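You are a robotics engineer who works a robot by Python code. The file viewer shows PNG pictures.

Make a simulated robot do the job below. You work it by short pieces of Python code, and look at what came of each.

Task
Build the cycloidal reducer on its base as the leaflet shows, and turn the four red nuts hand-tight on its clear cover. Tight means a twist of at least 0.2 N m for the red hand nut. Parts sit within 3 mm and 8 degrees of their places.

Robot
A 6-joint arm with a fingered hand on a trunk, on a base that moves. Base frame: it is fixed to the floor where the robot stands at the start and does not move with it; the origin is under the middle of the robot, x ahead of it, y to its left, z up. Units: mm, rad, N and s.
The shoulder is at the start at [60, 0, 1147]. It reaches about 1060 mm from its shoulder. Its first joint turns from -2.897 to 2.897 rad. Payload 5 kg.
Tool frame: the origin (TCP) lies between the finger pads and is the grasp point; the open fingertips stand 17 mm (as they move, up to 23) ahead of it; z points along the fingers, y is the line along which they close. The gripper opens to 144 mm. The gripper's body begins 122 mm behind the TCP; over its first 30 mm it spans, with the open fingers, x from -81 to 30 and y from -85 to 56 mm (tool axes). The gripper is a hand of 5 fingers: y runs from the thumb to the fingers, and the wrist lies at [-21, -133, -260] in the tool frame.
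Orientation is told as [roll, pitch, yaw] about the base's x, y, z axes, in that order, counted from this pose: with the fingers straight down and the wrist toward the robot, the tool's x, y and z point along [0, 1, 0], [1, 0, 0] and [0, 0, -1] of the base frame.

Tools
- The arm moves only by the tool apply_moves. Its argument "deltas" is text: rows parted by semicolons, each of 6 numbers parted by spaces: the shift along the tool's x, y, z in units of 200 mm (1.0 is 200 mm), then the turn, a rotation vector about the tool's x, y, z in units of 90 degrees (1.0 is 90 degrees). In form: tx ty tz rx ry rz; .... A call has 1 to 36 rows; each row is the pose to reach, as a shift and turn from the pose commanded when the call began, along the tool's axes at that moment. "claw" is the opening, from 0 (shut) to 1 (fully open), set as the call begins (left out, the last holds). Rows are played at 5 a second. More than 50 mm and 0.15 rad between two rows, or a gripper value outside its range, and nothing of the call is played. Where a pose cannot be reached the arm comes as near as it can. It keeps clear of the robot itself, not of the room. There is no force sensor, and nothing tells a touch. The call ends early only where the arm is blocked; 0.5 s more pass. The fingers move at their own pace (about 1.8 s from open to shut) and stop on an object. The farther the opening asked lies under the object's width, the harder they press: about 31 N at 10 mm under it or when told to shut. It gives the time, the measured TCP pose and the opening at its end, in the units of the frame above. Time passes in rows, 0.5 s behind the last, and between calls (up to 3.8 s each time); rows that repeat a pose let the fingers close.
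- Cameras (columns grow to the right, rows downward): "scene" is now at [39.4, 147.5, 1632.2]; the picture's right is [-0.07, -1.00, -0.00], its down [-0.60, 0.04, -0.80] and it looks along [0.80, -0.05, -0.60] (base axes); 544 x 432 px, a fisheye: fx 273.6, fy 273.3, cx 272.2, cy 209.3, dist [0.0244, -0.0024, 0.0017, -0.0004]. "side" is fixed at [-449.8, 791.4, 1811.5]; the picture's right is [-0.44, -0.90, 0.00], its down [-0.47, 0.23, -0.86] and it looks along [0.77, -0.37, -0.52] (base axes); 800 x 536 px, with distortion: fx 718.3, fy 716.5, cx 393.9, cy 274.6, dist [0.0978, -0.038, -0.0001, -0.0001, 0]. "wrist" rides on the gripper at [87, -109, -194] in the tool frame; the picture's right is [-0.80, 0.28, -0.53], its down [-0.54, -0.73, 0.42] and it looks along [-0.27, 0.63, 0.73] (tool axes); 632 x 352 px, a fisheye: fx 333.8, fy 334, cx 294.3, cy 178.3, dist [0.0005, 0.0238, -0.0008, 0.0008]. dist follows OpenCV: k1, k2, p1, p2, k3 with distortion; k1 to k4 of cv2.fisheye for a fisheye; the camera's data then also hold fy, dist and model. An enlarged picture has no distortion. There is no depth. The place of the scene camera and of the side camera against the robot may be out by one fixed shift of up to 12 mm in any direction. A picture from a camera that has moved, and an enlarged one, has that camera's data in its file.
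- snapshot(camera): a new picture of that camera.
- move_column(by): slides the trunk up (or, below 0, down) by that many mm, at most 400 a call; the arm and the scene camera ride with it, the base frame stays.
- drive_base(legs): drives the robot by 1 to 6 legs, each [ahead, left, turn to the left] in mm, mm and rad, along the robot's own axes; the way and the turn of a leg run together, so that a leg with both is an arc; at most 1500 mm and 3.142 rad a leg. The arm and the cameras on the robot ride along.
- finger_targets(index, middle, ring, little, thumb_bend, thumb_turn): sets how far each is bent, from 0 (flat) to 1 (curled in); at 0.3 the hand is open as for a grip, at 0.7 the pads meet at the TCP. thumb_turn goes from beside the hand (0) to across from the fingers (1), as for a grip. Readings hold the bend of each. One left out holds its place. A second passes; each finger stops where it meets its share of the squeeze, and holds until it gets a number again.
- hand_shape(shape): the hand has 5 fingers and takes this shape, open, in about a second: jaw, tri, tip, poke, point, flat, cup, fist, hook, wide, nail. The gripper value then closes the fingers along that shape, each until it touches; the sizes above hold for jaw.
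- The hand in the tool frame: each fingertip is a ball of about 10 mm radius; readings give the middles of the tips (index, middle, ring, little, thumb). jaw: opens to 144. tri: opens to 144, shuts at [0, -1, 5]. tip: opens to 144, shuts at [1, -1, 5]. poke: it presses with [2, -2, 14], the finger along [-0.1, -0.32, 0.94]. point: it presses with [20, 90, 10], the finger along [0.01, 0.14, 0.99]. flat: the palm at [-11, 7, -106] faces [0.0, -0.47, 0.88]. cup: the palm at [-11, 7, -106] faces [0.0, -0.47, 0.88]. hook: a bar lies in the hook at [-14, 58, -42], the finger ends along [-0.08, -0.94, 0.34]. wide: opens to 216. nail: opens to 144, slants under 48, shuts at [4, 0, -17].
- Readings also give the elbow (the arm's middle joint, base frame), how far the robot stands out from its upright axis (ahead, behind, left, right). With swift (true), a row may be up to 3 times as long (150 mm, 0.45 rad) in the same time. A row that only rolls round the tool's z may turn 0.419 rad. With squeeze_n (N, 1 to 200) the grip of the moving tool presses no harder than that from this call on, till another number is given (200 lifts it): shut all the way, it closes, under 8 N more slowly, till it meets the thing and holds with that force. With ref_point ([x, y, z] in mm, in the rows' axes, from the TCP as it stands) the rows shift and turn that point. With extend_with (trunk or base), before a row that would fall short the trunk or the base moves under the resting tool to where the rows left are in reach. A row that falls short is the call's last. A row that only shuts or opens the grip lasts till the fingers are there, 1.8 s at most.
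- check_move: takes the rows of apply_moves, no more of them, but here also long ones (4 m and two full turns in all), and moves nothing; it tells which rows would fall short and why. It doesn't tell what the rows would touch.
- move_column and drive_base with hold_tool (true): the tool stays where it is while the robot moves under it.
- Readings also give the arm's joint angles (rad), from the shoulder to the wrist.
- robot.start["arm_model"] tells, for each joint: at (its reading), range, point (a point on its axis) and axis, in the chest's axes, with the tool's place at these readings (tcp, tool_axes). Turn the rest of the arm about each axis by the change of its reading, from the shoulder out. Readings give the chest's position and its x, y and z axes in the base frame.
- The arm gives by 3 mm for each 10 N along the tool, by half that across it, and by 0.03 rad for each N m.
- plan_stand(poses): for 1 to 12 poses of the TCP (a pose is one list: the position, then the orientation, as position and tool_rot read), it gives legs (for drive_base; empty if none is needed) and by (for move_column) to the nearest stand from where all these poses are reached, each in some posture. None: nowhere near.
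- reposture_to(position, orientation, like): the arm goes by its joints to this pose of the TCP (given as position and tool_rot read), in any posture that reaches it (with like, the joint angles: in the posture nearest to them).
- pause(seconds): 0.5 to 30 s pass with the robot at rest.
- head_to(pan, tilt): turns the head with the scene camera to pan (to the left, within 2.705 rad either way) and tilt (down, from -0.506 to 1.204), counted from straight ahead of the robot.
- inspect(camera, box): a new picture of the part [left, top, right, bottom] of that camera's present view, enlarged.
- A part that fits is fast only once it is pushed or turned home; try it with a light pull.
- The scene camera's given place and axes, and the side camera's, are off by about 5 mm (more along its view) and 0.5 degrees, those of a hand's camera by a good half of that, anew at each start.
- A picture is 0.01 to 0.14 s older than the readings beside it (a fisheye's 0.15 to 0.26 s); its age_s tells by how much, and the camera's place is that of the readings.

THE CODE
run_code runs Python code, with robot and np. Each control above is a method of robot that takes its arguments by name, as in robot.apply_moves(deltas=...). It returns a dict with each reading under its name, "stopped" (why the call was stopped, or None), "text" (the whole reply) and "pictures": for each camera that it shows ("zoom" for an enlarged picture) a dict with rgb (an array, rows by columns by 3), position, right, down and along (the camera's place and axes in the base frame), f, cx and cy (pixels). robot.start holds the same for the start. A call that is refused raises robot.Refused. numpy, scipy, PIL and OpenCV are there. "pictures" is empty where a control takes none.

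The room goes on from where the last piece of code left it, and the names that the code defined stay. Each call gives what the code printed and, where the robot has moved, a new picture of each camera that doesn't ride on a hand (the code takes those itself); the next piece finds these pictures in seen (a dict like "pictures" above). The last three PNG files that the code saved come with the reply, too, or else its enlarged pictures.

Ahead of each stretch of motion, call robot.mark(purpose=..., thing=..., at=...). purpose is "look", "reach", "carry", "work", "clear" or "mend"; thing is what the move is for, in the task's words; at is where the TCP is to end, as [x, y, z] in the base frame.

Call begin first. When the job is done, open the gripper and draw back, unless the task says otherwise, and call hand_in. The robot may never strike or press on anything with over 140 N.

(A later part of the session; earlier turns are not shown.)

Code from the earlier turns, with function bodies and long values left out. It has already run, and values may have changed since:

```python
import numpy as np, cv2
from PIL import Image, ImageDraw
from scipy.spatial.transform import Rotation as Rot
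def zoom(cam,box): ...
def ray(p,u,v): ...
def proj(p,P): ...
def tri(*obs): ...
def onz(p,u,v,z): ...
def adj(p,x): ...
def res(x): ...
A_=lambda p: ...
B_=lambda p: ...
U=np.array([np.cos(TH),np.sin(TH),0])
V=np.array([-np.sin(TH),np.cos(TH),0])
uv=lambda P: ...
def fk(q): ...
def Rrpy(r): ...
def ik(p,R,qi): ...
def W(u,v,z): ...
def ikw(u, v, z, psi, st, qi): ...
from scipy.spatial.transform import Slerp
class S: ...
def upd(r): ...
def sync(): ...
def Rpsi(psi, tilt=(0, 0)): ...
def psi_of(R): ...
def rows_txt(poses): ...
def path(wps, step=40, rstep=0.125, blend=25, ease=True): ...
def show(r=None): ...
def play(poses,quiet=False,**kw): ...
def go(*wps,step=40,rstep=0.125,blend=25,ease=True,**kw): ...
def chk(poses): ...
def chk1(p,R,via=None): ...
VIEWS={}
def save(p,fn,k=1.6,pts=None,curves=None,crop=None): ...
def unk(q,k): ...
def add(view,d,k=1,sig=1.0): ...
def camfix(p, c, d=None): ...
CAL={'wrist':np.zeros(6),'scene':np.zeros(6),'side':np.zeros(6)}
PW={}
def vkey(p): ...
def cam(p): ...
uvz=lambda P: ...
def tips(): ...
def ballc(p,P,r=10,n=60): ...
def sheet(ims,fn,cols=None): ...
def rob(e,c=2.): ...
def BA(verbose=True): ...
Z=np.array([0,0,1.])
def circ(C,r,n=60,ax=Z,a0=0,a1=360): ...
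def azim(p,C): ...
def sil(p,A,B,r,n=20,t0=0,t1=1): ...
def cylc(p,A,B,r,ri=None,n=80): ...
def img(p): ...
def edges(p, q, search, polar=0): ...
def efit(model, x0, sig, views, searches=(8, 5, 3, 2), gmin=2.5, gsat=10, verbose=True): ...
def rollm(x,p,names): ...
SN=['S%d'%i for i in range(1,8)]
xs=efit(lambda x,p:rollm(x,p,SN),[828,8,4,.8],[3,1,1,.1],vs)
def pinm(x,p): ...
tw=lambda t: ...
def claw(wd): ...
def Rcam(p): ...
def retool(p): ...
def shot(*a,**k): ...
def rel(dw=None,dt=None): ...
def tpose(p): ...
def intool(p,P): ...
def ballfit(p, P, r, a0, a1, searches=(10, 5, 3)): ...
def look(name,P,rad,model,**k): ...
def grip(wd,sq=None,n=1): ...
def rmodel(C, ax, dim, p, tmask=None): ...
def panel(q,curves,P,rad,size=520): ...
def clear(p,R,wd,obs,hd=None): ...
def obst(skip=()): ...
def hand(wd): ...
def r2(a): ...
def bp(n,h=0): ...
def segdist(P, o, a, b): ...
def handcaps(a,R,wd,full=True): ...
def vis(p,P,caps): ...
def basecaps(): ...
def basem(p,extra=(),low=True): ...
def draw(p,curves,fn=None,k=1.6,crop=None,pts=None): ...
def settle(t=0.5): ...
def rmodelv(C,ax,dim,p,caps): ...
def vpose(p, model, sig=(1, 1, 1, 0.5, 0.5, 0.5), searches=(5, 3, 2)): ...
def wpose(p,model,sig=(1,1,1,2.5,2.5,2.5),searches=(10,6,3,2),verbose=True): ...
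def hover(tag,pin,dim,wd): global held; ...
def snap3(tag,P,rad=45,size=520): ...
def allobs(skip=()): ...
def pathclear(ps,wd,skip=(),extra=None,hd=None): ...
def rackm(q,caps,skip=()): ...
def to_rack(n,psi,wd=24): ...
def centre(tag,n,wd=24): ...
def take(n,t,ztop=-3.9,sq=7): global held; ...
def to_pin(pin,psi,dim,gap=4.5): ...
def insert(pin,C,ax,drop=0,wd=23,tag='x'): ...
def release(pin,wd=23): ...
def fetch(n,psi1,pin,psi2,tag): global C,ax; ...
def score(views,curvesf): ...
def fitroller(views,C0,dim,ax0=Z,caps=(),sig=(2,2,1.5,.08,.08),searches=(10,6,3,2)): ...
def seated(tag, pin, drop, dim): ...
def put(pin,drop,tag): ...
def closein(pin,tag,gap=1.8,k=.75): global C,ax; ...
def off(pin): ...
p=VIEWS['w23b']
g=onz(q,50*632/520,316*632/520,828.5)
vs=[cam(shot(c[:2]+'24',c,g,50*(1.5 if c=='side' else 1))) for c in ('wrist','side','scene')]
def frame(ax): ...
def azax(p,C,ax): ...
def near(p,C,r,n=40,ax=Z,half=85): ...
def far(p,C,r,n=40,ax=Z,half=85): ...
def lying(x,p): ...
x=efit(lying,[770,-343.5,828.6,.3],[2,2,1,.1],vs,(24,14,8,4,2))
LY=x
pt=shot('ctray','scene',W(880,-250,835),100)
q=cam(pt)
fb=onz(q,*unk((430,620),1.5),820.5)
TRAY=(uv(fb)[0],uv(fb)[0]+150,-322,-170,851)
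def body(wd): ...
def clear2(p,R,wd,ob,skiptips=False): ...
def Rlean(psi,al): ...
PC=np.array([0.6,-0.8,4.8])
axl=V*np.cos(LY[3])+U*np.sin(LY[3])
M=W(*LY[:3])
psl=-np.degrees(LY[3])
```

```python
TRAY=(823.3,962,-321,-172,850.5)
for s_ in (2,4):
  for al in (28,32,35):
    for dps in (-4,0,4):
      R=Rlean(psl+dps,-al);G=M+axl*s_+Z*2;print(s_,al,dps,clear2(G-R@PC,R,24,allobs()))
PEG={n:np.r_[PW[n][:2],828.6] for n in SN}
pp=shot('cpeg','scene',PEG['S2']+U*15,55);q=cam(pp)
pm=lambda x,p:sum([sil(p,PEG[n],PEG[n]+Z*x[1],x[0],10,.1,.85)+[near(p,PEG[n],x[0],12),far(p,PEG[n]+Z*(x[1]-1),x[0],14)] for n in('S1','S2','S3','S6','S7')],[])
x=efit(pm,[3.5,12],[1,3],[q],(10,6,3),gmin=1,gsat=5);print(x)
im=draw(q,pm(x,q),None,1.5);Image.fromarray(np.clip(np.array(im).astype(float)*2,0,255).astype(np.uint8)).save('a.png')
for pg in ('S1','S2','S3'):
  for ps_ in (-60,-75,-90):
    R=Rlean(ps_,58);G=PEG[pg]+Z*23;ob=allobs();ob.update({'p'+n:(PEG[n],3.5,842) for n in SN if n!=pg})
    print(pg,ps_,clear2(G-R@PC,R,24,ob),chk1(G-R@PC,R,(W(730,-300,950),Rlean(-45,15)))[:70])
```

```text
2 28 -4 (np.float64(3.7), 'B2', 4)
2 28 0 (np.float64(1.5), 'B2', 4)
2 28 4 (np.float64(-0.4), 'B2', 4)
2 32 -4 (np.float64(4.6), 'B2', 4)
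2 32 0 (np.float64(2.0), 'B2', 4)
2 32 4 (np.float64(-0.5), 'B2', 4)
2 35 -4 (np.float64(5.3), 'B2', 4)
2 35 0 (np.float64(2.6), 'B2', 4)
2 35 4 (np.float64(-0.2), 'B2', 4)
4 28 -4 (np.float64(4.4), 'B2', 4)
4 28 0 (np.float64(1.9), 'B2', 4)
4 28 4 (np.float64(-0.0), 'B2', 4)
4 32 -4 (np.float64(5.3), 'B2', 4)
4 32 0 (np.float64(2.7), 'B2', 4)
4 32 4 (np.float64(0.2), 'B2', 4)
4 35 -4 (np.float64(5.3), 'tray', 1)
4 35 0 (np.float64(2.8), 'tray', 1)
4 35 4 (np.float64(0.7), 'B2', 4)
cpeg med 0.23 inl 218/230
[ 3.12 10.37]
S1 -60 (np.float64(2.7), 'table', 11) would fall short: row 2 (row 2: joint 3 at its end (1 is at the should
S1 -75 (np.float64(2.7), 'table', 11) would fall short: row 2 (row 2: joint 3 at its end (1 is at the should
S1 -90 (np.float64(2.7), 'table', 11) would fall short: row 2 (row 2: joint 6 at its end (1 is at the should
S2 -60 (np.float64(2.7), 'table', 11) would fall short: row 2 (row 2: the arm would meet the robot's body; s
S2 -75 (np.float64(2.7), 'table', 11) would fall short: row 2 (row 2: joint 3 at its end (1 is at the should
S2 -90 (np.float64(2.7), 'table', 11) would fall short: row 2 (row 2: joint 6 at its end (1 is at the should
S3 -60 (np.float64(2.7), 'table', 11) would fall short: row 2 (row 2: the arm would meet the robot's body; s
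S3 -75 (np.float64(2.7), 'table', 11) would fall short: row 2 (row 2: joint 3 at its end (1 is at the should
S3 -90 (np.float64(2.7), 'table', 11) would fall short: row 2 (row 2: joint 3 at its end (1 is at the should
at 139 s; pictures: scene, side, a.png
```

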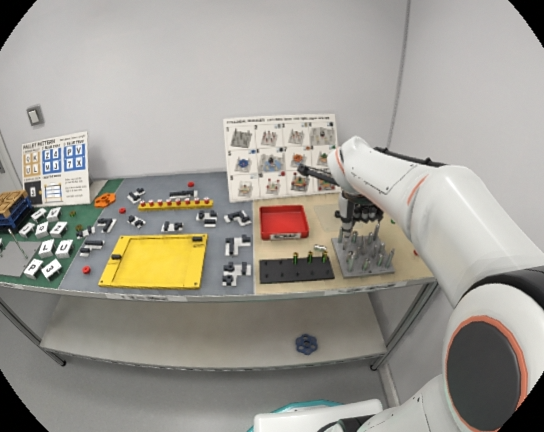

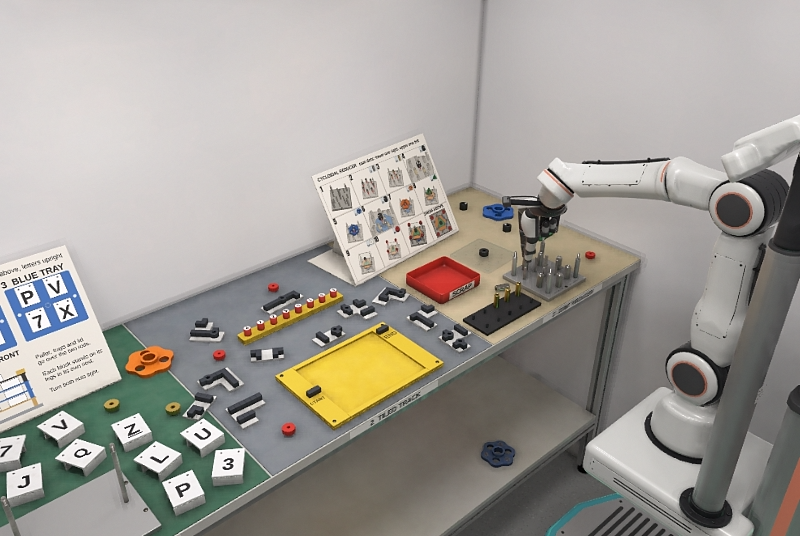

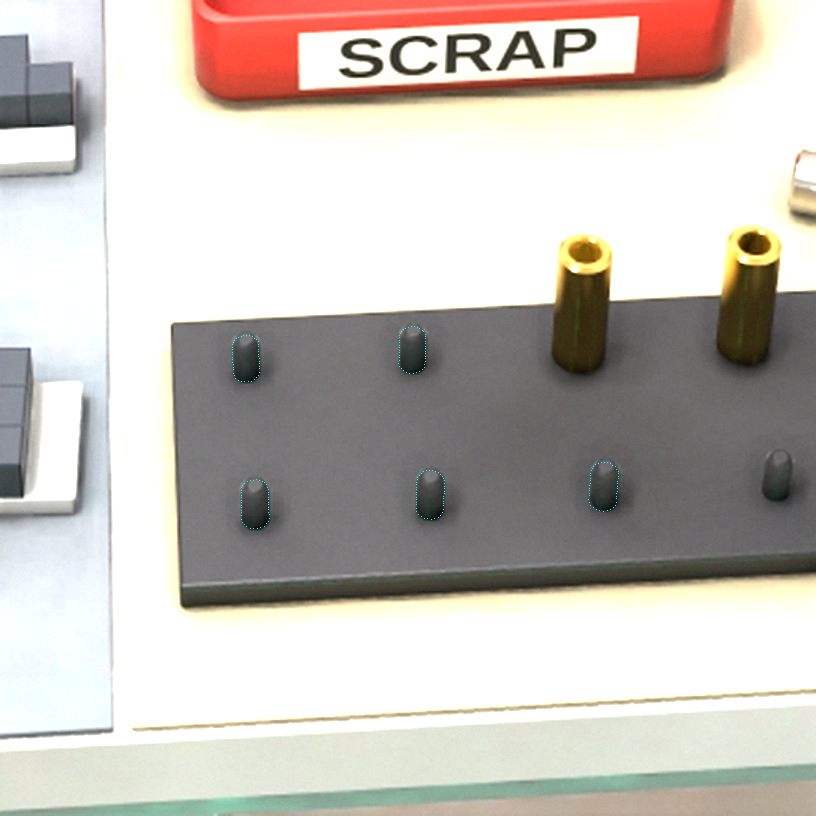

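```python
qn=np.array(S.r['joint angles']);CH=np.array(S.r['chest position']);CA=np.array(S.r['chest axes']).T
def ikb(p,R,qi): return ik(CA.T@(p-CH),CA.T@R,qi)
Rg=Rlean(psl-2,-35);Gg=M+axl*3+Z*2
qg,e=ikb(Gg-Rg@PC,Rg,qn);print('pick',qg,e,clear2(Gg-Rg@PC,Rg,24,allobs()),chk1(Gg-Rg@PC,Rg))
for pg in ('S1','S2'):
  for be in (50,55):
    for ps_ in (-12,-18,-24,-30):
      R=Rlean(ps_,be);G=PEG[pg]+Z*23;ob=allobs();ob.update({'p'+n:(PEG[n],3.2,840) for n in SN if n!=pg})
      qq=qg.copy()
      for t in np.linspace(0,1,8)[1:]: qq,e=ikb(Gg+(G-Gg)*t+Z*60*np.sin(np.pi*t),Rlean(psl+(ps_-psl)*t,-35+(be+35)*t),qq)
      print(pg,be,ps_,clear2(G-R@PC,R,24,ob),qq,round(e,1),chk1(G-R@PC,R,(W(730,-250,920),Rlean(-20,10)))[:60])
```

```text
pick [-0.31  0.25  0.    1.87 -1.35  1.27  0.68] 3.3292141438728944e-12 (np.float64(4.3), 'B2', 4) every row is in reach
S1 50 -12 (np.float64(-4.1), 'B1', 10) [ 0.17 -0.23  0.    2.57  1.46  0.74 -1.22] 3.7 would fall short: row 2 (row 2: joint 3 at its end (1 is at 
S1 50 -18 (np.float64(0.4), 'pS3', 8) [ 0.12 -0.27  0.    2.57  1.48  0.61 -1.07] 15.0 would fall short: row 2 (row 2: joint 3 at its end (1 is at 
S1 50 -24 (np.float64(0.6), 'pS3', 11) [ 0.05 -0.31  0.    2.57  1.46  0.45 -0.86] 24.7 would fall short: row 2 (row 2: joint 3 at its end (1 is at 
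S1 50 -30 (np.float64(3.5), 'pS3', 11) [-0.05 -0.35  0.    2.57  1.34  0.25 -0.52] 32.3 would fall short: row 2 (row 2: joint 3 at its end (1 is at 
S1 55 -12 (np.float64(-5.3), 'pS3', 8) [ 0.22 -0.17  0.    2.57  1.49  0.87 -1.32] 7.2 would fall short: row 2 (row 2: joint 3 at its end (1 is at 
S1 55 -18 (np.float64(-4.2), 'pS3', 8) [ 0.18 -0.21  0.    2.57  1.52  0.75 -1.2 ] 20.0 would fall short: row 2 (row 2: joint 3 at its end (1 is at 
S1 55 -24 (np.float64(-2.2), 'pS3', 11) [ 0.12 -0.26  0.    2.57  1.55  0.6  -1.03] 31.5 would fall short: row 2 (row 2: joint 3 at its end (1 is at 
S1 55 -30 (np.float64(-1.3), 'pS3', 10) [ 0.02 -0.31  0.    2.57  1.54  0.39 -0.8 ] 41.1 would fall short: row 2 (row 2: joint 3 at its end (1 is at 
S2 50 -12 (np.float64(-4.2), 'B2', 10) [ 0.31 -0.21  0.    2.56  1.37  0.85 -1.28] 0.0 every row is in reach
S2 50 -18 (np.float64(0.2), 'B1', 1) [ 0.27 -0.25  0.    2.57  1.39  0.74 -1.15] 10.8 would fall short: row 2 (row 2: joint 3 at its end (1 is at 
S2 50 -24 (np.float64(0.7), 'pS4', 11) [ 0.21 -0.29  0.    2.57  1.39  0.61 -0.98] 21.9 would fall short: row 2 (row 2: joint 3 at its end (1 is at 
S2 50 -30 (np.float64(3.0), 'B1', 1) [ 0.13 -0.34  0.    2.57  1.33  0.44 -0.72] 31.3 would fall short: row 2 (row 2: joint 3 at its end (1 is at 
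S2 55 -12 (np.float64(-5.3), 'pS4', 8) [ 0.35 -0.15  0.    2.57  1.41  0.96 -1.38] 0.9 every row is in reach
S2 55 -18 (np.float64(-4.2), 'pS4', 8) [ 0.32 -0.19  0.    2.57  1.44  0.87 -1.27] 14.5 would fall short: row 2 (row 2: joint 3 at its end (1 is at 
S2 55 -24 (np.float64(-2.2), 'pS4', 11) [ 0.27 -0.23  0.    2.57  1.45  0.75 -1.13] 27.2 would fall short: row 2 (row 2: joint 3 at its end (1 is at 
S2 55 -30 (np.float64(-1.3), 'pS4', 10) [ 0.21 -0.28  0.    2.57  1.45  0.58 -0.93] 38.5 would fall short: row 2 (row 2: joint 3 at its end (1 is at
at 139 s; pictures: scene, side
```

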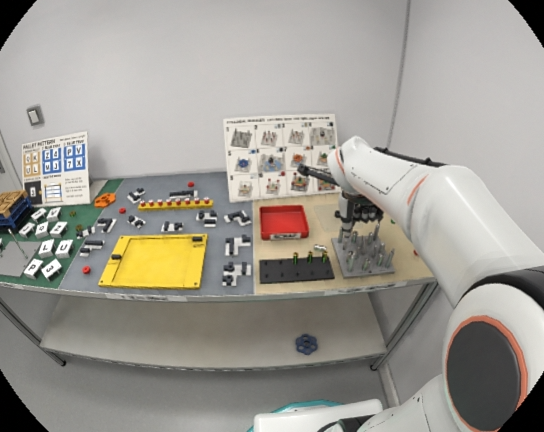

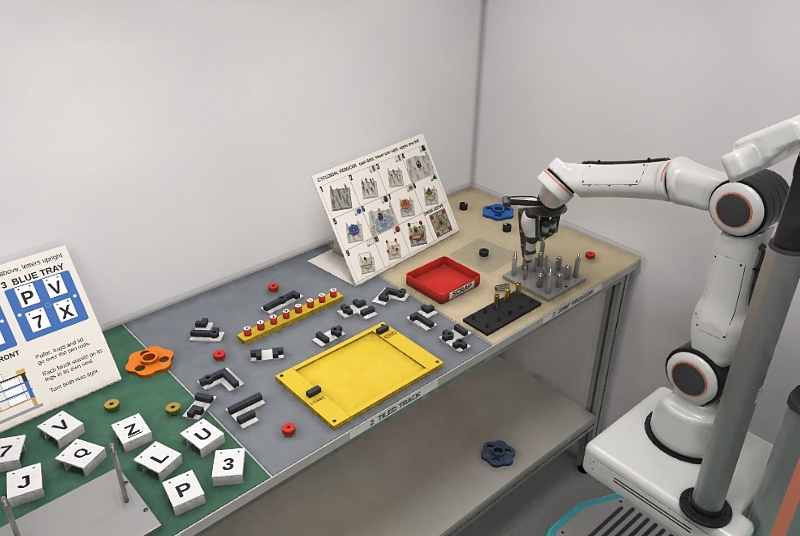

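```python
def interp(R1,R2,t): return Slerp([0,1],Rot.from_matrix(np.array([R1,R2])))([t]).as_matrix()[0]
for be in (50,55):
    for ps_ in (60,65,70,75):
      R=Rlean(ps_,be);dd=-1
      for dep in range(0,36):
            G=bp('R1',35.2-dep+21);c=clear2(G-R@PC,R,21,allobs(['R1']))
            if c[0]<2.5: break
            dd=dep
      G=bp('R1',35.2-dd+21);qq=qg.copy()
      for t in np.linspace(0,1,14)[1:]: qq,e=ikb(Gg+(G-Gg)*t+Z*80*np.sin(np.pi*t),interp(Rg,R,t),qq)
      pts=[CH+CA@x for x in fk(qq)[2]]
      print(be,ps_,dd,c,qq,round(e,1),'elbow',uvz(pts[3]).round(),'wrist',uvz(pts[5]).round(),chk1(G-R@PC,R,(W(740,-350,950),Rlean(20,10)))[:60])
```

```text
50 60 12 (np.float64(2.3), 'BL', 1) [ 0.46  0.93  0.    0.87 -0.36  2.71 -2.26] 0.0 elbow [ 507. -454. 1087.] wrist [ 874. -633. 1028.] every row is in reach
50 65 18 (np.float64(2.3), 'I0', 4) [ 0.43  0.98  0.    0.81 -0.53  2.86 -2.43] 3.2 elbow [ 516. -451. 1074.] wrist [ 888. -621. 1024.] every row is in reach
50 70 16 (np.float64(2.4), 'BL', 5) [ 0.41  0.96  0.    0.83 -0.57  2.86 -2.48] 14.3 elbow [ 516. -444. 1080.] wrist [ 891. -608. 1031.] would fall short: row 2 (row 2: joint 5 at its end (1 is at 
50 75 14 (np.float64(2.3), 'BL', 5) [ 0.39  0.94  0.    0.84 -0.61  2.86 -2.54] 24.9 elbow [ 516. -437. 1085.] wrist [ 894. -593. 1039.] would fall short: row 2 (row 2: joint 5 at its end (1 is at 
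55 60 7 (np.float64(2.4), 'BL', 0) [ 0.46  0.97  0.    0.84 -0.46  2.86 -2.33] 4.4 elbow [ 512. -458. 1075.] wrist [ 878. -638. 1016.] every row is in reach
55 65 16 (np.float64(2.1), 'I0', 4) [ 0.44  0.98  0.    0.84 -0.51  2.86 -2.38] 14.2 elbow [ 516. -453. 1073.] wrist [ 885. -626. 1012.] would fall short: row 2 (row 2: joint 5 at its end (1 is at 
55 70 16 (np.float64(2.3), 'I0', 3) [ 0.42  0.96  0.    0.85 -0.55  2.86 -2.43] 25.3 elbow [ 516. -446. 1078.] wrist [ 889. -612. 1019.] would fall short: row 2 (row 2: joint 5 at its end (1 is at 
55 75 13 (np.float64(2.3), 'BL', 5) [ 0.4   0.94  0.    0.86 -0.59  2.86 -2.49] 36.4 elbow [ 515. -439. 1084.] wrist [ 892. -597. 1028.] would fall short: row 2 (row 2: joint 5 at its end (1 is at
at 139 s; pictures: scene, side
```

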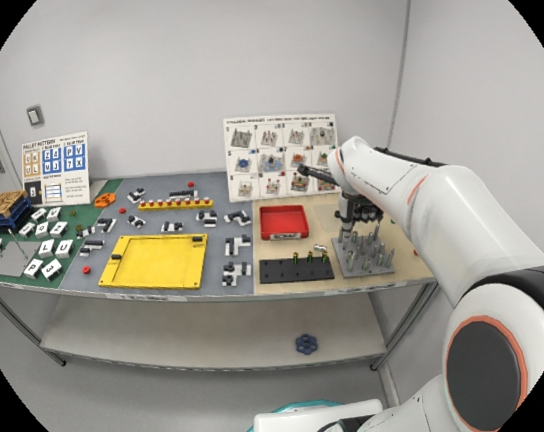

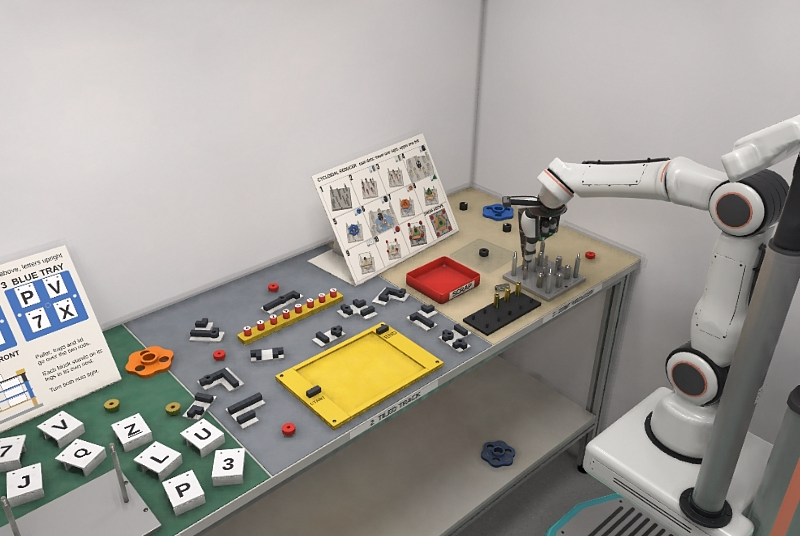

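```python
for s_ in (1,4):
  for al in (38,42,46,50):
    print(s_,al,[(dps,)+clear2(M+axl*s_+Z*2-Rlean(psl+dps,-al)@PC,Rlean(psl+dps,-al),23,allobs())[:2] for dps in (-3,-6,-9,-12)])
for dz in (0,100):
  for be,ps_ in ((45,60),(47,62),(50,64),(54,66)):
    R=Rlean(ps_,be);G=bp('R1',35.2+5+21);qq,e=ik(CA.T@(G-CH-Z*dz),CA.T@R,[.46,.93,0,.87,-.36,2.7,-2.26]);print(dz,be,ps_,qq,round(e,1))
```

```text
1 38 [(-3, np.float64(4.7), 'tray'), (-6, np.float64(6.8), 'tray'), (-9, np.float64(8.8), 'B2'), (-12, np.float64(10.5), 'B2')]
1 42 [(-3, np.float64(1.9), 'tray'), (-6, np.float64(3.9), 'tray'), (-9, np.float64(5.5), 'tray'), (-12, np.float64(7.5), 'tray')]
1 46 [(-3, np.float64(-1.1), 'tray'), (-6, np.float64(0.4), 'tray'), (-9, np.float64(2.0), 'tray'), (-12, np.float64(4.1), 'tray')]
1 50 [(-3, np.float64(-4.2), 'tray'), (-6, np.float64(-3.0), 'tray'), (-9, np.float64(-1.5), 'tray'), (-12, np.float64(0.8), 'tray')]
4 38 [(-3, np.float64(2.6), 'tray'), (-6, np.float64(4.6), 'tray'), (-9, np.float64(6.8), 'tray'), (-12, np.float64(9.1), 'tray')]
4 42 [(-3, np.float64(-0.2), 'tray'), (-6, np.float64(1.8), 'tray'), (-9, np.float64(4.0), 'tray'), (-12, np.float64(5.7), 'tray')]
4 46 [(-3, np.float64(-3.0), 'tray'), (-6, np.float64(-1.0), 'tray'), (-9, np.float64(0.6), 'tray'), (-12, np.float64(2.3), 'tray')]
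4 50 [(-3, np.float64(-5.9), 'tray'), (-6, np.float64(-4.1), 'tray'), (-9, np.float64(-2.9), 'tray'), (-12, np.float64(-1.2), 'tray')]
0 45 60 [ 0.45  0.85  0.    0.93 -0.29  2.59 -2.2 ] 0.0
0 47 62 [ 0.45  0.9   0.    0.86 -0.41  2.75 -2.31] 0.0
0 50 64 [ 0.44  0.93  0.    0.83 -0.51  2.86 -2.4 ] 6.0
0 54 66 [ 0.44  0.93  0.    0.85 -0.51  2.86 -2.38] 18.9
100 45 60 [ 0.45  0.94  0.    1.03 -0.13  2.32 -2.13] 0.0
100 47 62 [ 0.45  0.99  0.    0.96 -0.21  2.43 -2.19] 0.0
100 50 64 [ 0.44  1.05  0.    0.87 -0.32  2.59 -2.27] 0.0
100 54 66 [ 0.43  1.14  0.    0.75 -0.55  2.86 -2.46] 0.2
at 139 s; pictures: none, as the robot has not moved
```

```python
Rg=Rlean(psl-4,-40);Gg=M+axl*2+Z*2.0;Tg=Gg-Rg@PC
robot.mark(purpose='mend',thing='fallen steel roller',at=Tg.tolist())
ps=path([(np.r_[S.cp[:2],928],S.cR),(np.r_[(S.cp[:2]*.3+Tg[:2]*.7),926],interp(S.cR,Rg,.55)),(Tg+Z*55,Rg),(Tg+Z*7,Rg)],step=20,rstep=.11,blend=10)
print(len(ps),[clear2(p_,R_,23,allobs())[:2] for p_,R_ in ps]);chk(ps)
```

```text
12 [(np.float64(11.9), 'BLs'), (np.float64(15.6), 'BLs'), (np.float64(10.4), 'BLs'), (np.float64(10.3), 'BLs'), (np.float64(17.3), 'BLs'), (np.float64(23.6), 'BLs'), (np.float64(28.8), 'BLs'), (np.float64(25.8), 'B3'), (np.float64(17.6), 'B3'), (np.float64(10.3), 'B2'), (np.float64(6.5), 'B2'), (np.float64(6.4), 'B2')]
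every row is in reach
fingertips at the last pose, as now bent (base frame): [[839.0, -128.0, 837.0], [836.0, -84.0, 909.0], [830.0, -94.0, 932.0], [829.0, -101.0, 949.0], [823.0, -126.0, 839.0]]
at 139 s; pictures: scene, side
```

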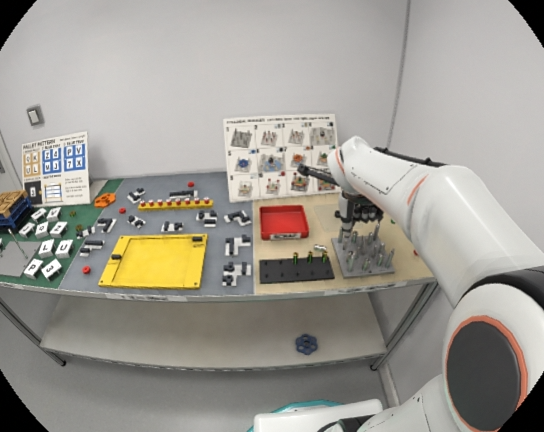

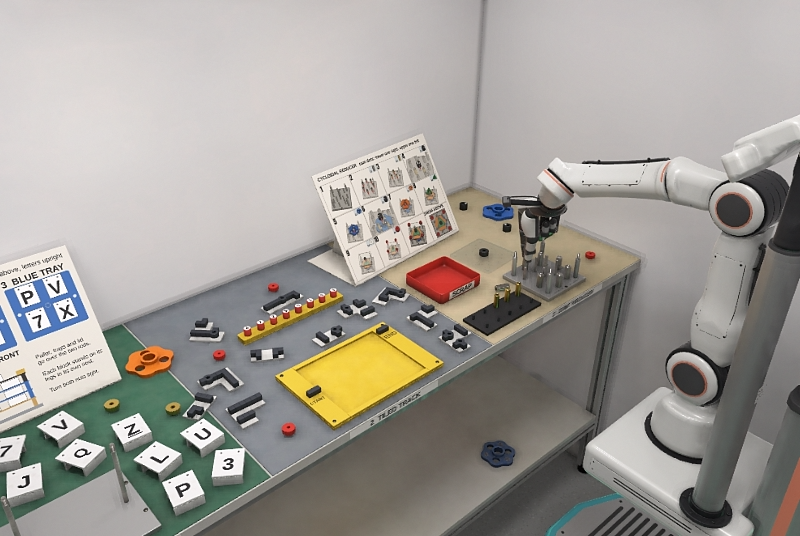

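```python
play(ps,claw=claw(24),squeeze_n=200,quiet=True);settle();show()
hc=handcaps(S.p,S.R,23)
p=look('w25',M+Z*10-V*10,80,lambda q:rackm(q,hc)+basem(q,hc)+[(c,vis(q,c,hc)) for c in lying(LY,q)])
a,R=tpose(p);print('pinch-G',uvz(a+R@PC)-uvz(Gg))
q=cam(p);vs=[q]+[cam(shot(c[:2]+'25',c,M+Z*15,60*(1.5 if c=='side' else 1))) for c in ('side','scene')]
sheet([draw(q,rackm(q,hc)+basem(q,hc)+lying(LY,q),None,520/632)]+[panel(k,[],M+Z*15,58) for k in vs[1:]],'a.png')
```

```text
t 142.6 uvz [ 770.62 -339.99  842.6 ] psi -24.81 rp [-40.11  -0.17] err [-1.86 -0.89  1.09] w 22.9 stop None q [-0.344, 0.298, 0.0, 1.812, -1.417, 1.41, 0.625] chest [249.3, -264.5, 907.5]
w25 med 0.78 inl 222/526
true [ 771.68 -339.26  842.84] true-cmd [-0.97  0.37  1.33 -0.58 -2.53  1.19] read-cmd [-2.03 -0.37  1.09] camread-cmd [-0.06  0.83  1.7 ]
pinch-G [-0.96  0.36  8.33]
at 143 s; pictures: scene, side, a.png
```

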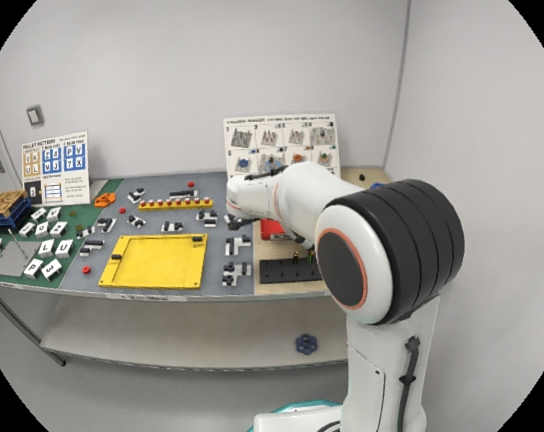

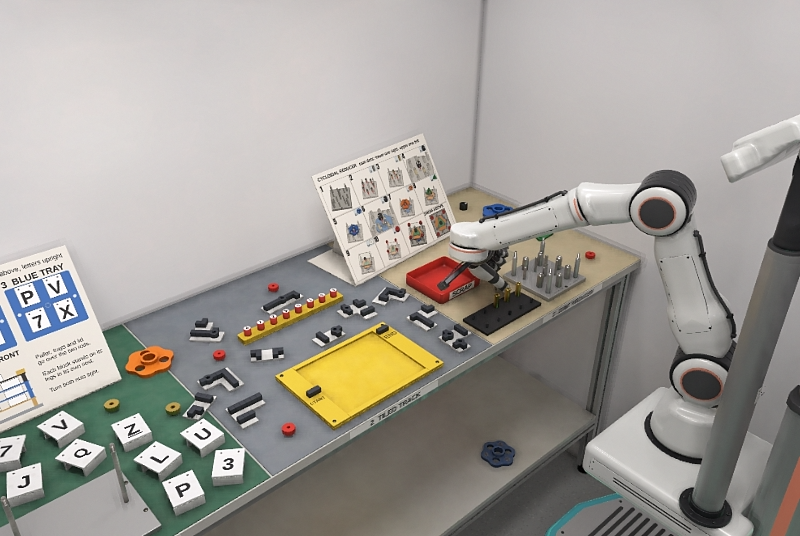

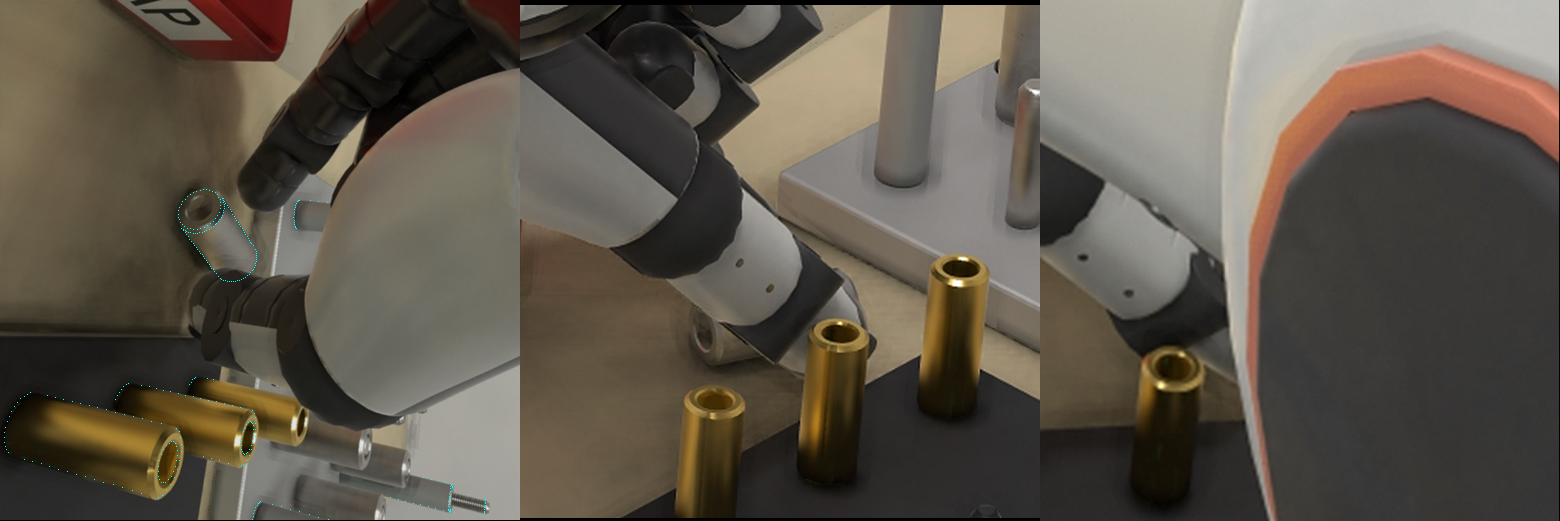

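```python
d=Gg-(a+R@PC)+U*0.2
go((rel(d*[1,1,.3]),S.cR),(rel(d),S.cR),step=3.5,blend=1,claw=claw(20.5),quiet=True);settle();show();print(S.r['fingertips'])
hc=handcaps(S.p,S.R,20)
p=look('w26',M+Z*10-V*10,80,lambda q:rackm(q,hc)+basem(q,hc))
a,R=tpose(p);print('pinch-G',uvz(a+R@PC)-uvz(Gg))
q=cam(shot('wz26','wrist',M+Z*3,40));T=np.array(S.r['fingertips'])@R.T+a
save(q,'a.png',1.3,curves=[proj(q,c) for c in lying(LY,q)]+[ballc(q,T[0],10,120),ballc(q,T[4],11.3,120)])
```

```text
t 143.9 uvz [ 774.42 -340.51  837.2 ] psi -24.87 rp [-40.16  -0.4 ] err [ 0.73 -0.34  4.02] w 20.6 stop None q [-0.342, 0.312, 0.0, 1.812, -1.422, 1.4, 0.642] chest [249.0, -264.6, 907.5]
[[0.5, 20.0, 6.2], [-13.3, -5.8, -66.5], [-35.0, -10.1, -79.2], [-51.4, -12.2, -87.2], [-0.5, -21.7, 3.8]]
w26 med 0.81 inl 147/394
true [ 773.98 -340.26  836.71] true-cmd [ 0.18 -0.27  3.53 -2.51 -4.64  0.71] read-cmd [ 0.62 -0.52  4.02] camread-cmd [0.78 0.49 2.87]
pinch-G [ 1.35 -0.65  2.2 ]
at 144 s; pictures: scene, side, a.png
```

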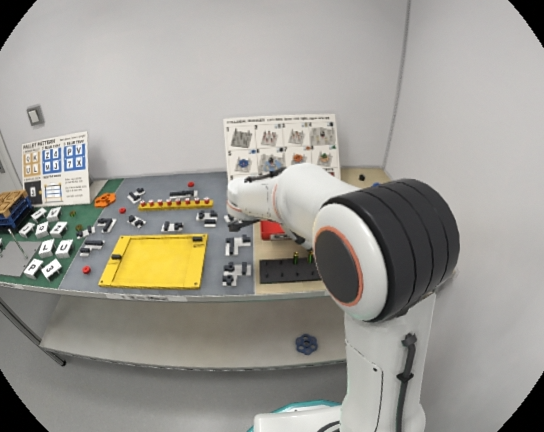

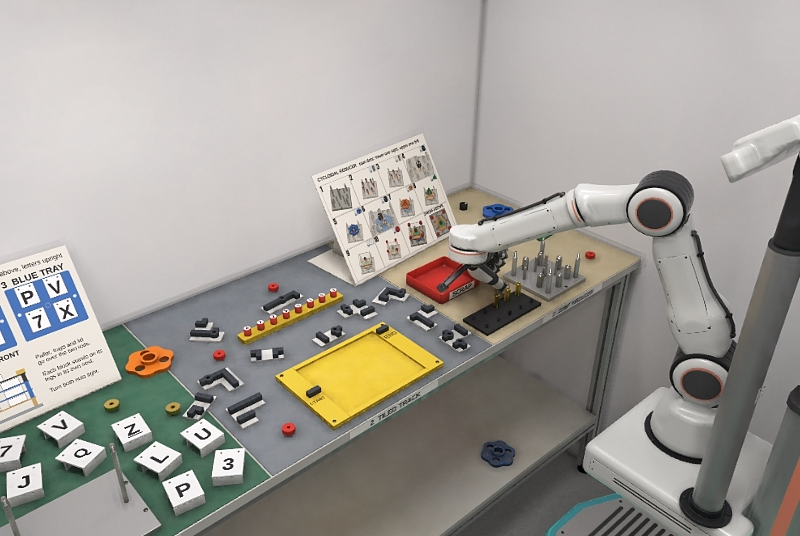

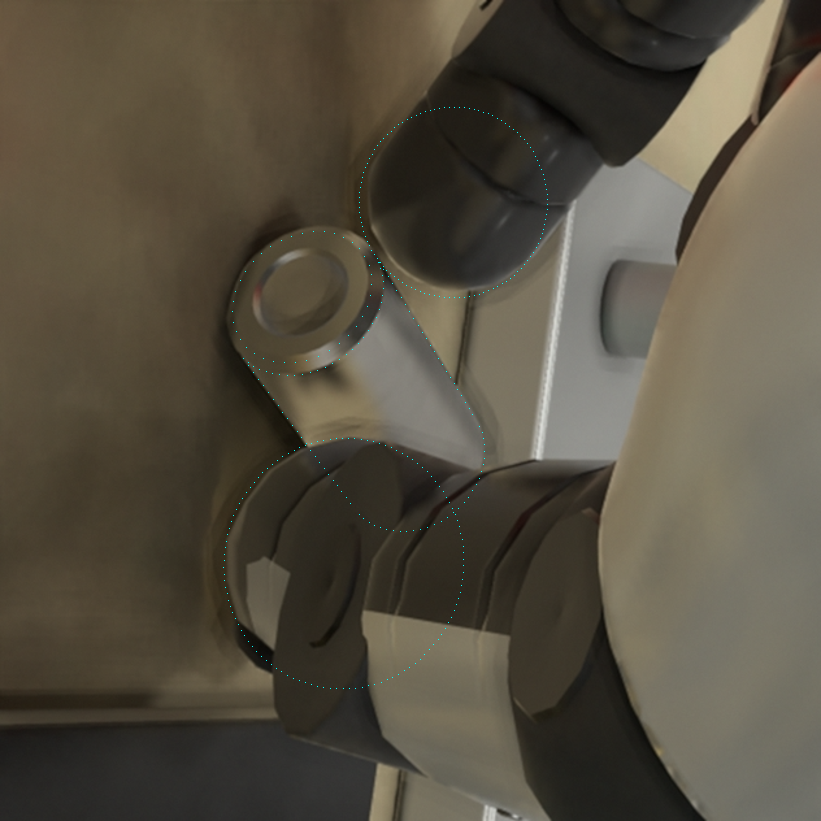

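```python
play([(rel(-U*0.9+Z*1.3),S.cR)]*2,claw=0,squeeze_n=5,quiet=True);settle(1.0);show();print(S.r['fingertips'])
def inhand(tag,C0t,ax0t,dim=xs,wd=12,sig=(1.5,1.5,1.5,.1,.1)):
    # pose of the held roller in the tool frame from the wrist picture alone
    p=shot('wz'+tag,'wrist',S.p+S.R@(C0t-12*ax0t),34);q=camfix(p,CAL['wrist']);a,R=p['tp'],p['tR'];caps=[(x,y,r-2) for x,y,r in handcaps(a,R,wd)]
    b1,b2,_=frame(R@ax0t);f=lambda x:(a+R@(C0t+x[:3]),R@ax0t+b1*x[3]+b2*x[4])
    Mk=[m for _,m in rmodelv(*f(np.zeros(5)),dim,q,caps)];mod=lambda x,p_:list(zip(rmodel(*f(x),dim,p_),Mk));best=None
    for x0 in [np.zeros(5)]+[np.r_[1.5*np.cos(t),1.5*np.sin(t),0,0,0] for t in np.arange(0,6.2,1.571)]:
        x=efit(mod,x0,np.array(sig)/2,[q],(20,12,6,3,2),verbose=False);sc=score([q],lambda p_:mod(x,p_))
        if best is None or sc>best[0]: best=(sc,x)
    C_,ax_=f(best[1]);ax_/=np.linalg.norm(ax_);Ct,at=R.T@(C_-a),R.T@ax_;o=PC-Ct;print(tag,'score %.0f'%best[0],'end',Ct,'axis',at,'pinch along',-(o@at).round(1),'off axis',o-at*(o@at))
    return Ct,at,draw(q,mod(best[1],q),None,.8)
Ct,at,im1=inhand('27',R.T@(M+18*axl-a),R.T@axl);im1.save('a.png')
```

```text
t 145.8 uvz [ 771.43 -341.56  835.7 ] psi -24.93 rp [-40.11  -0.34] err [-1.   -1.9   1.22] w 9.9 stop None q [-0.342, 0.309, 0.0, 1.815, -1.424, 1.4, 0.642] chest [249.1, -264.6, 907.5]
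[[1.0, 16.5, 6.0], [-11.9, -4.1, -80.0], [-35.3, -8.0, -89.9], [-51.7, -9.3, -98.2], [-0.1, -14.5, 4.0]]
27 score 56 end [16.69 -0.99 -3.82] axis [ 0.69 -0.15 -0.71] pinch along 17.2 off axis [-4.23 -2.46 -3.58]
at 146 s; pictures: scene, side, a.png
```

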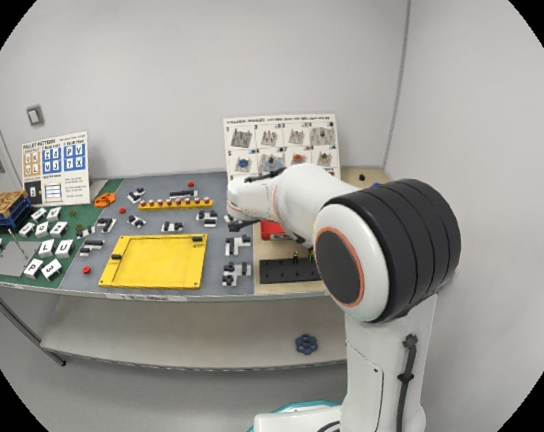

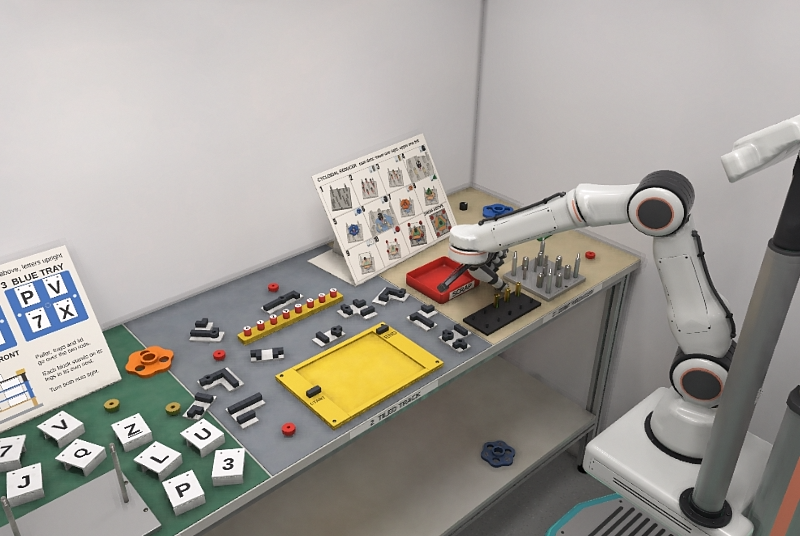

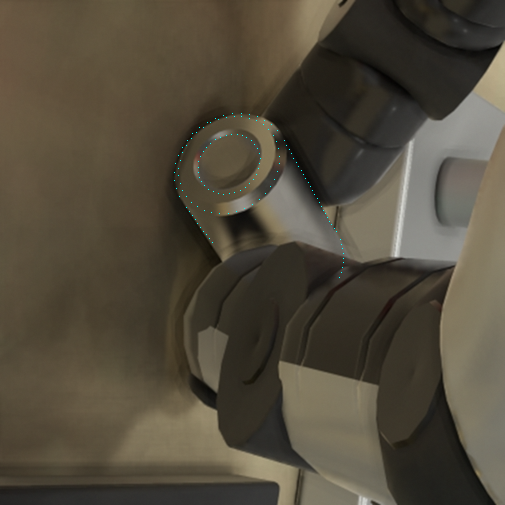

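```python
hc=handcaps(S.p,S.R,12)
p=look('w28',M+Z*10-V*10,80,lambda q:rackm(q,hc)+basem(q,hc));a,R=tpose(p)
q=cam(shot('wz28','wrist',M+Z*3,34));caps=[(x,y,r-2) for x,y,r in handcaps(a,R,12)]
Mk=[vis(q,c,caps) for c in lying(LY,q)]
x=efit(lambda x,p_:list(zip(lying(x,p_),Mk)),LY,[1,1,.03,.05],[q],(20,12,6,3,2));print(x,np.degrees(x[3]));LY2=x
T=np.array(S.r['fingertips'])@R.T+a;ax2=V*np.cos(x[3])+U*np.sin(x[3]);M2=W(*x[:3])
for j in (0,4): d=T[j]-M2;print('along',d@ax2,'up',d[2],'side',d@np.cross(ax2,Z))
save(q,'a.png',1.2,curves=[proj(q,c) for c in lying(x,q)]+[ballc(q,T[0],10,120),ballc(q,T[4],11.3,120)])
```

```text
w28 med 0.62 inl 136/380
true [ 773.43 -339.87  837.5 ] true-cmd [ 0.53  0.12  3.02 -2.33 -6.71  1.94] read-cmd [-1.47 -1.57  1.22] camread-cmd [0.5 0.9 3.3]
wz28 med 0.66 inl 59/148
[ 772.91 -343.84  828.45    0.38] 21.490310386144262
along -0.15286285571262076 up 3.9243306629819017 side 15.361620702106613
along 2.0556446414975063 up 5.9458967037936645 side -15.577767872611664
at 146 s; pictures: a.png
```

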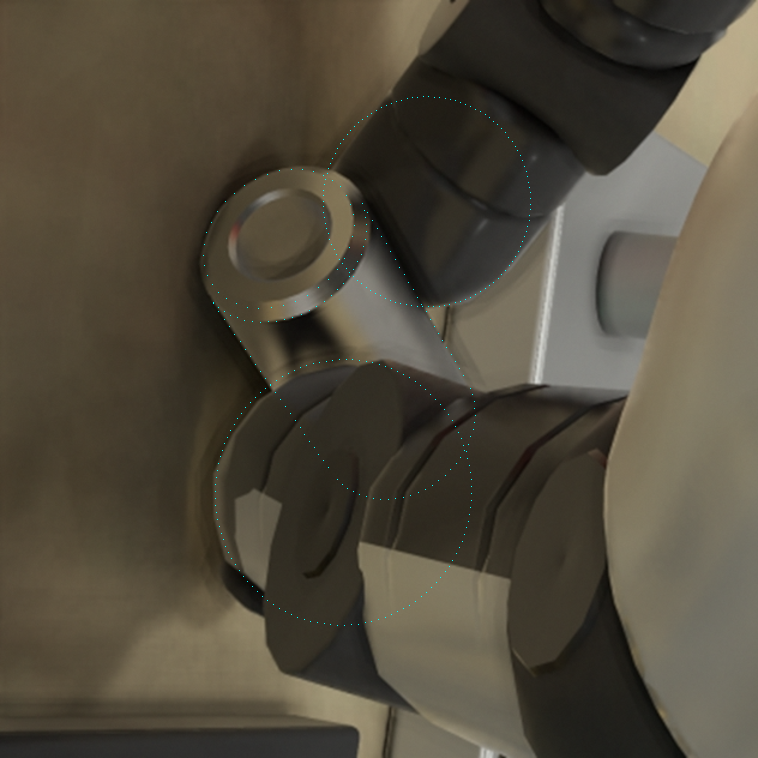

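```python
bx=None
def wfix(name,box=[235,190,335,290]): return shot(name,'wrist',box=box)
p0=wfix('k0');go((rel(Z*6),S.cR),step=3,quiet=True);settle();show();p1=wfix('k1');settle(1.5);show();p2=wfix('k2')
sheet([save(k,None,.8) for k in (p0,p1,p2)],'a.png')
```

```text
t 147.3 uvz [ 772.03 -340.9   840.5 ] psi -24.93 rp [-40.16  -0.11] err [-0.6  -1.1   0.02] w 9.0 stop None q [-0.342, 0.302, 0.0, 1.813, -1.419, 1.405, 0.63] chest [249.3, -264.5, 907.5]
t 148.8 uvz [ 772.03 -340.9   840.5 ] psi -24.93 rp [-40.16  -0.11] err [-0.6  -1.1   0.02] w 9.0 stop None q [-0.342, 0.302, 0.0, 1.813, -1.419, 1.405, 0.63] chest [249.3, -264.5, 907.5]
at 149 s; pictures: scene, side, a.png
```

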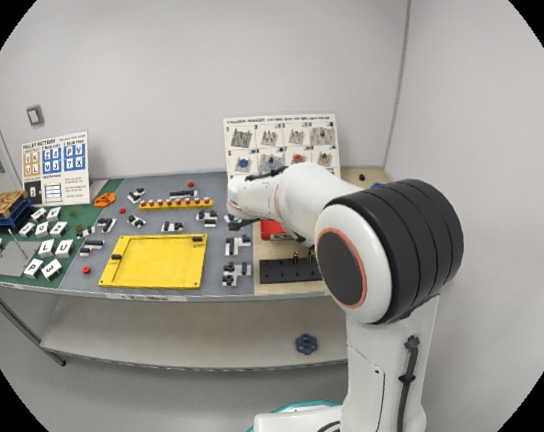

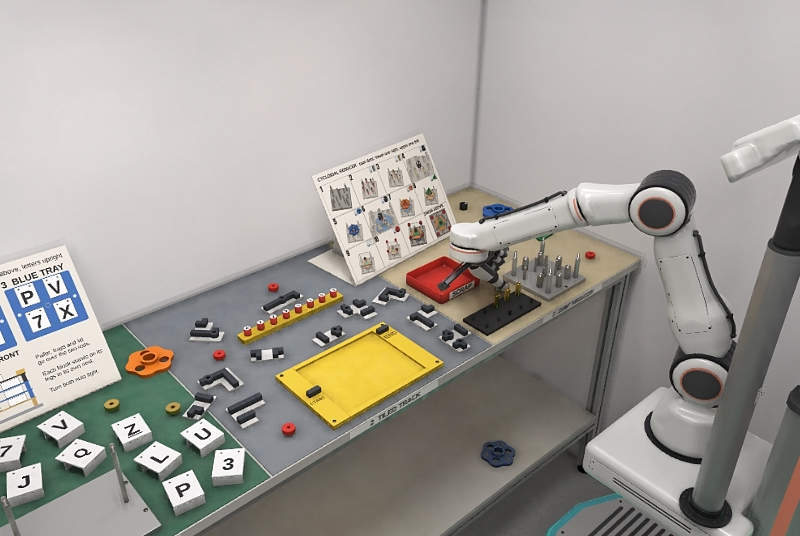

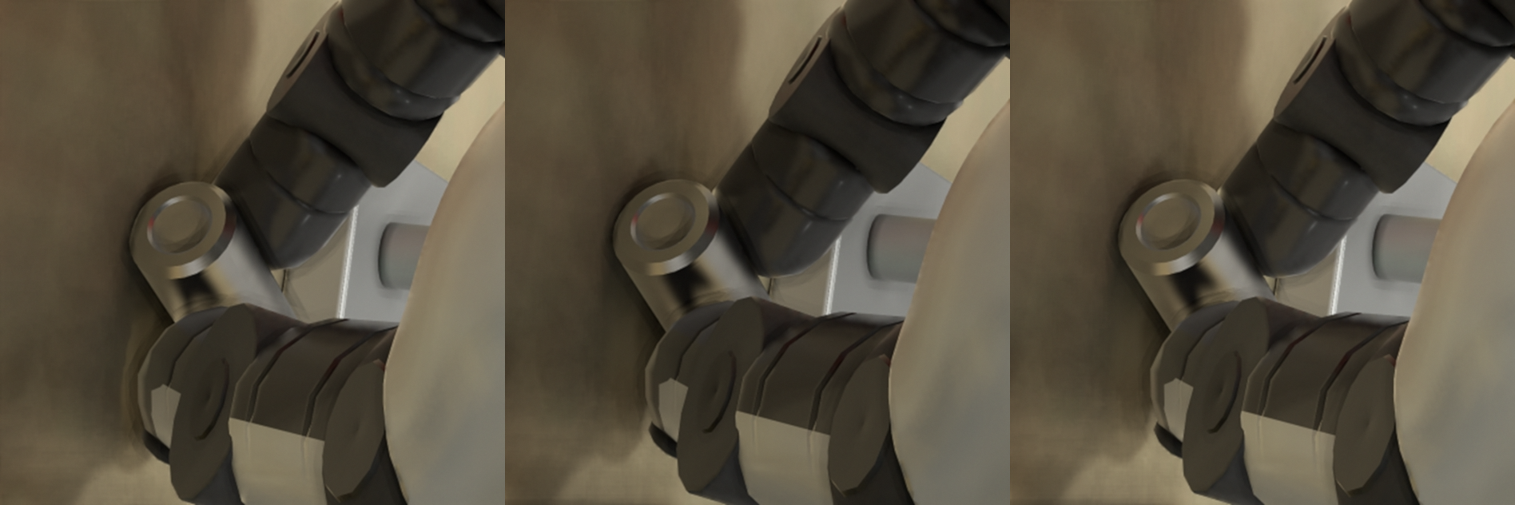

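```python
p=look('w29',M+Z*10-V*10,80,lambda q:rackm(q,hc)+basem(q,hc));a,R=tpose(p)
q=cam(shot('wz29','wrist',M+Z*3,34));caps=[(x,y,r-2) for x,y,r in handcaps(a,R,12)]
def lying5(x,p):
    ax=V*np.cos(x[3])+U*np.sin(x[3])+Z*x[4];ax/=np.linalg.norm(ax);M=W(x[0],x[1],x[2]);return rmodel(M+18*ax,ax,xs,p)
x0=np.r_[LY2,0];Mk=[vis(q,c,caps) for c in lying5(x0,q)]
x=efit(lambda x,p_:list(zip(lying5(x,p_),Mk)),x0,[1,.3,1,.03,.03],[q],(20,12,6,3,2));print(x,np.degrees(x[3:]),S.r['fingertips'])
qs=cam(shot('si29','side',M+Z*12+V*10,75))
sheet([draw(q,list(zip(lying5(x,q),Mk)),None,.85),draw(qs,lying5(x,qs),None,1)],'a.png')
```

```text
w29 med 0.89 inl 110/364
true [ 772.3  -340.21  840.59] true-cmd [-0.6  -0.22  0.11 -0.46 -2.66 -0.37] read-cmd [-0.87 -0.91  0.02] camread-cmd [-0.15  0.62 -1.38]
wz29 med 0.77 inl 71/174
[ 771.27 -343.88  828.24    0.43   -0.01] [24.71 -0.39] [[1.5, 14.1, 6.1], [-12.0, -4.2, -76.5], [-35.9, -8.6, -87.3], [-52.6, -9.4, -94.6], [0.0, -14.2, 3.8]]
at 149 s; pictures: a.png
```

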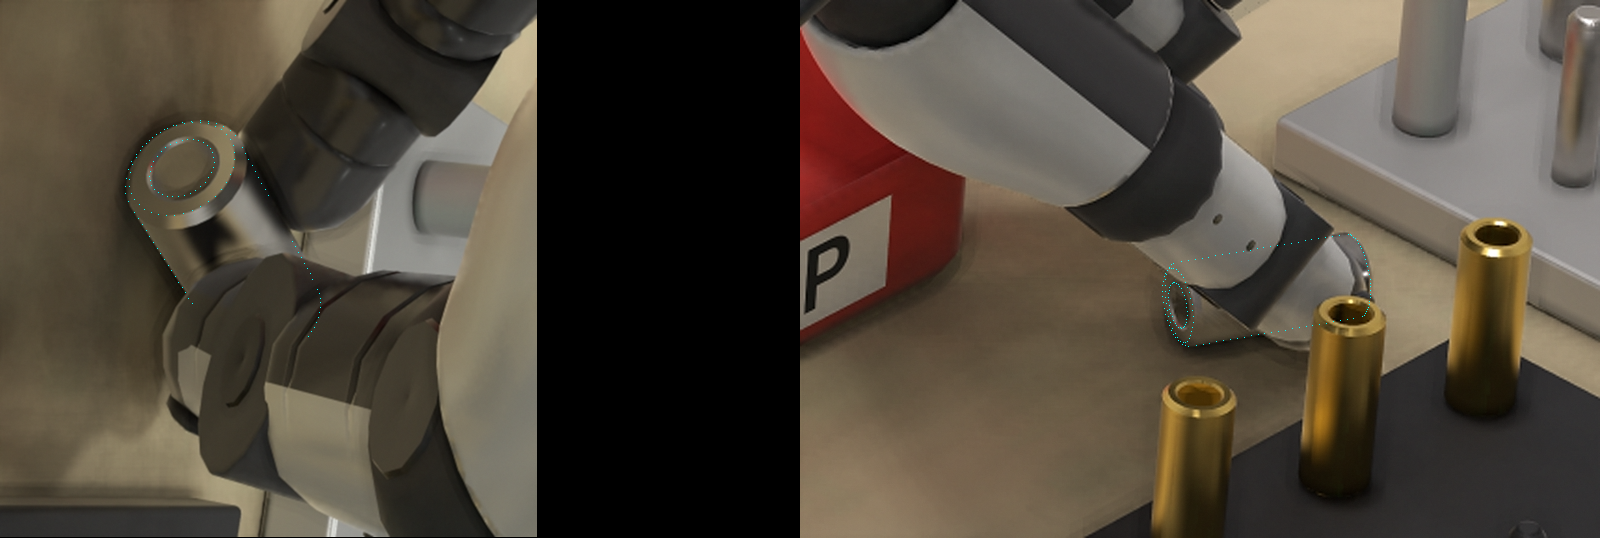

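```python
def topview(q,u0,u1,v0,v1,z,k=3):
    uu,vv=np.meshgrid(np.arange(u1,u0,-1/k),np.arange(v1,v0,-1/k),indexing='ij')
    P=uu.ravel()[:,None]*U+vv.ravel()[:,None]*V+Z*z;m=proj(q,P).astype(np.float32)
    im=Image.fromarray(cv2.remap(q['rgb'],m[:,0].reshape(uu.shape),m[:,1].reshape(uu.shape),cv2.INTER_CUBIC));d=ImageDraw.Draw(im)
    for u_ in range(int(np.ceil(u0/20)*20),int(u1),20): d.line([0,(u1-u_)*k,6,(u1-u_)*k],fill=(255,255,0));d.text((8,(u1-u_)*k-5),str(u_),fill=(255,255,0))
    for v_ in range(int(np.ceil(v0/20)*20),int(v1),20): d.line([(v1-v_)*k,0,(v1-v_)*k,6],fill=(255,255,0));d.text(((v1-v_)*k-10,8),str(v_),fill=(255,255,0))
    return im
q1=cam(shot('cn','scene',W(720,-120,830),110));q2=cam(VIEWS['w1r'])
sheet([topview(q1,620,830,-230,-20,828.6),topview(q2,620,830,-230,-20,828.6)],'a.png')
print(uvz(tri((cam(VIEWS['s0r']),(100,443)),(cam(VIEWS['s0r']),(100,443.01)))[0]) if 0 else '')
for nm,a1,b1 in (('blockcorner',(153,376),(201,142)),):
    print(tri((cam(VIEWS['s0r']),a1),(q2,unk(b1,1.6))))
```

```text
(array([721.05,  51.19, 830.5 ]), [12.6, 12.6])
at 149 s; pictures: a.png
```

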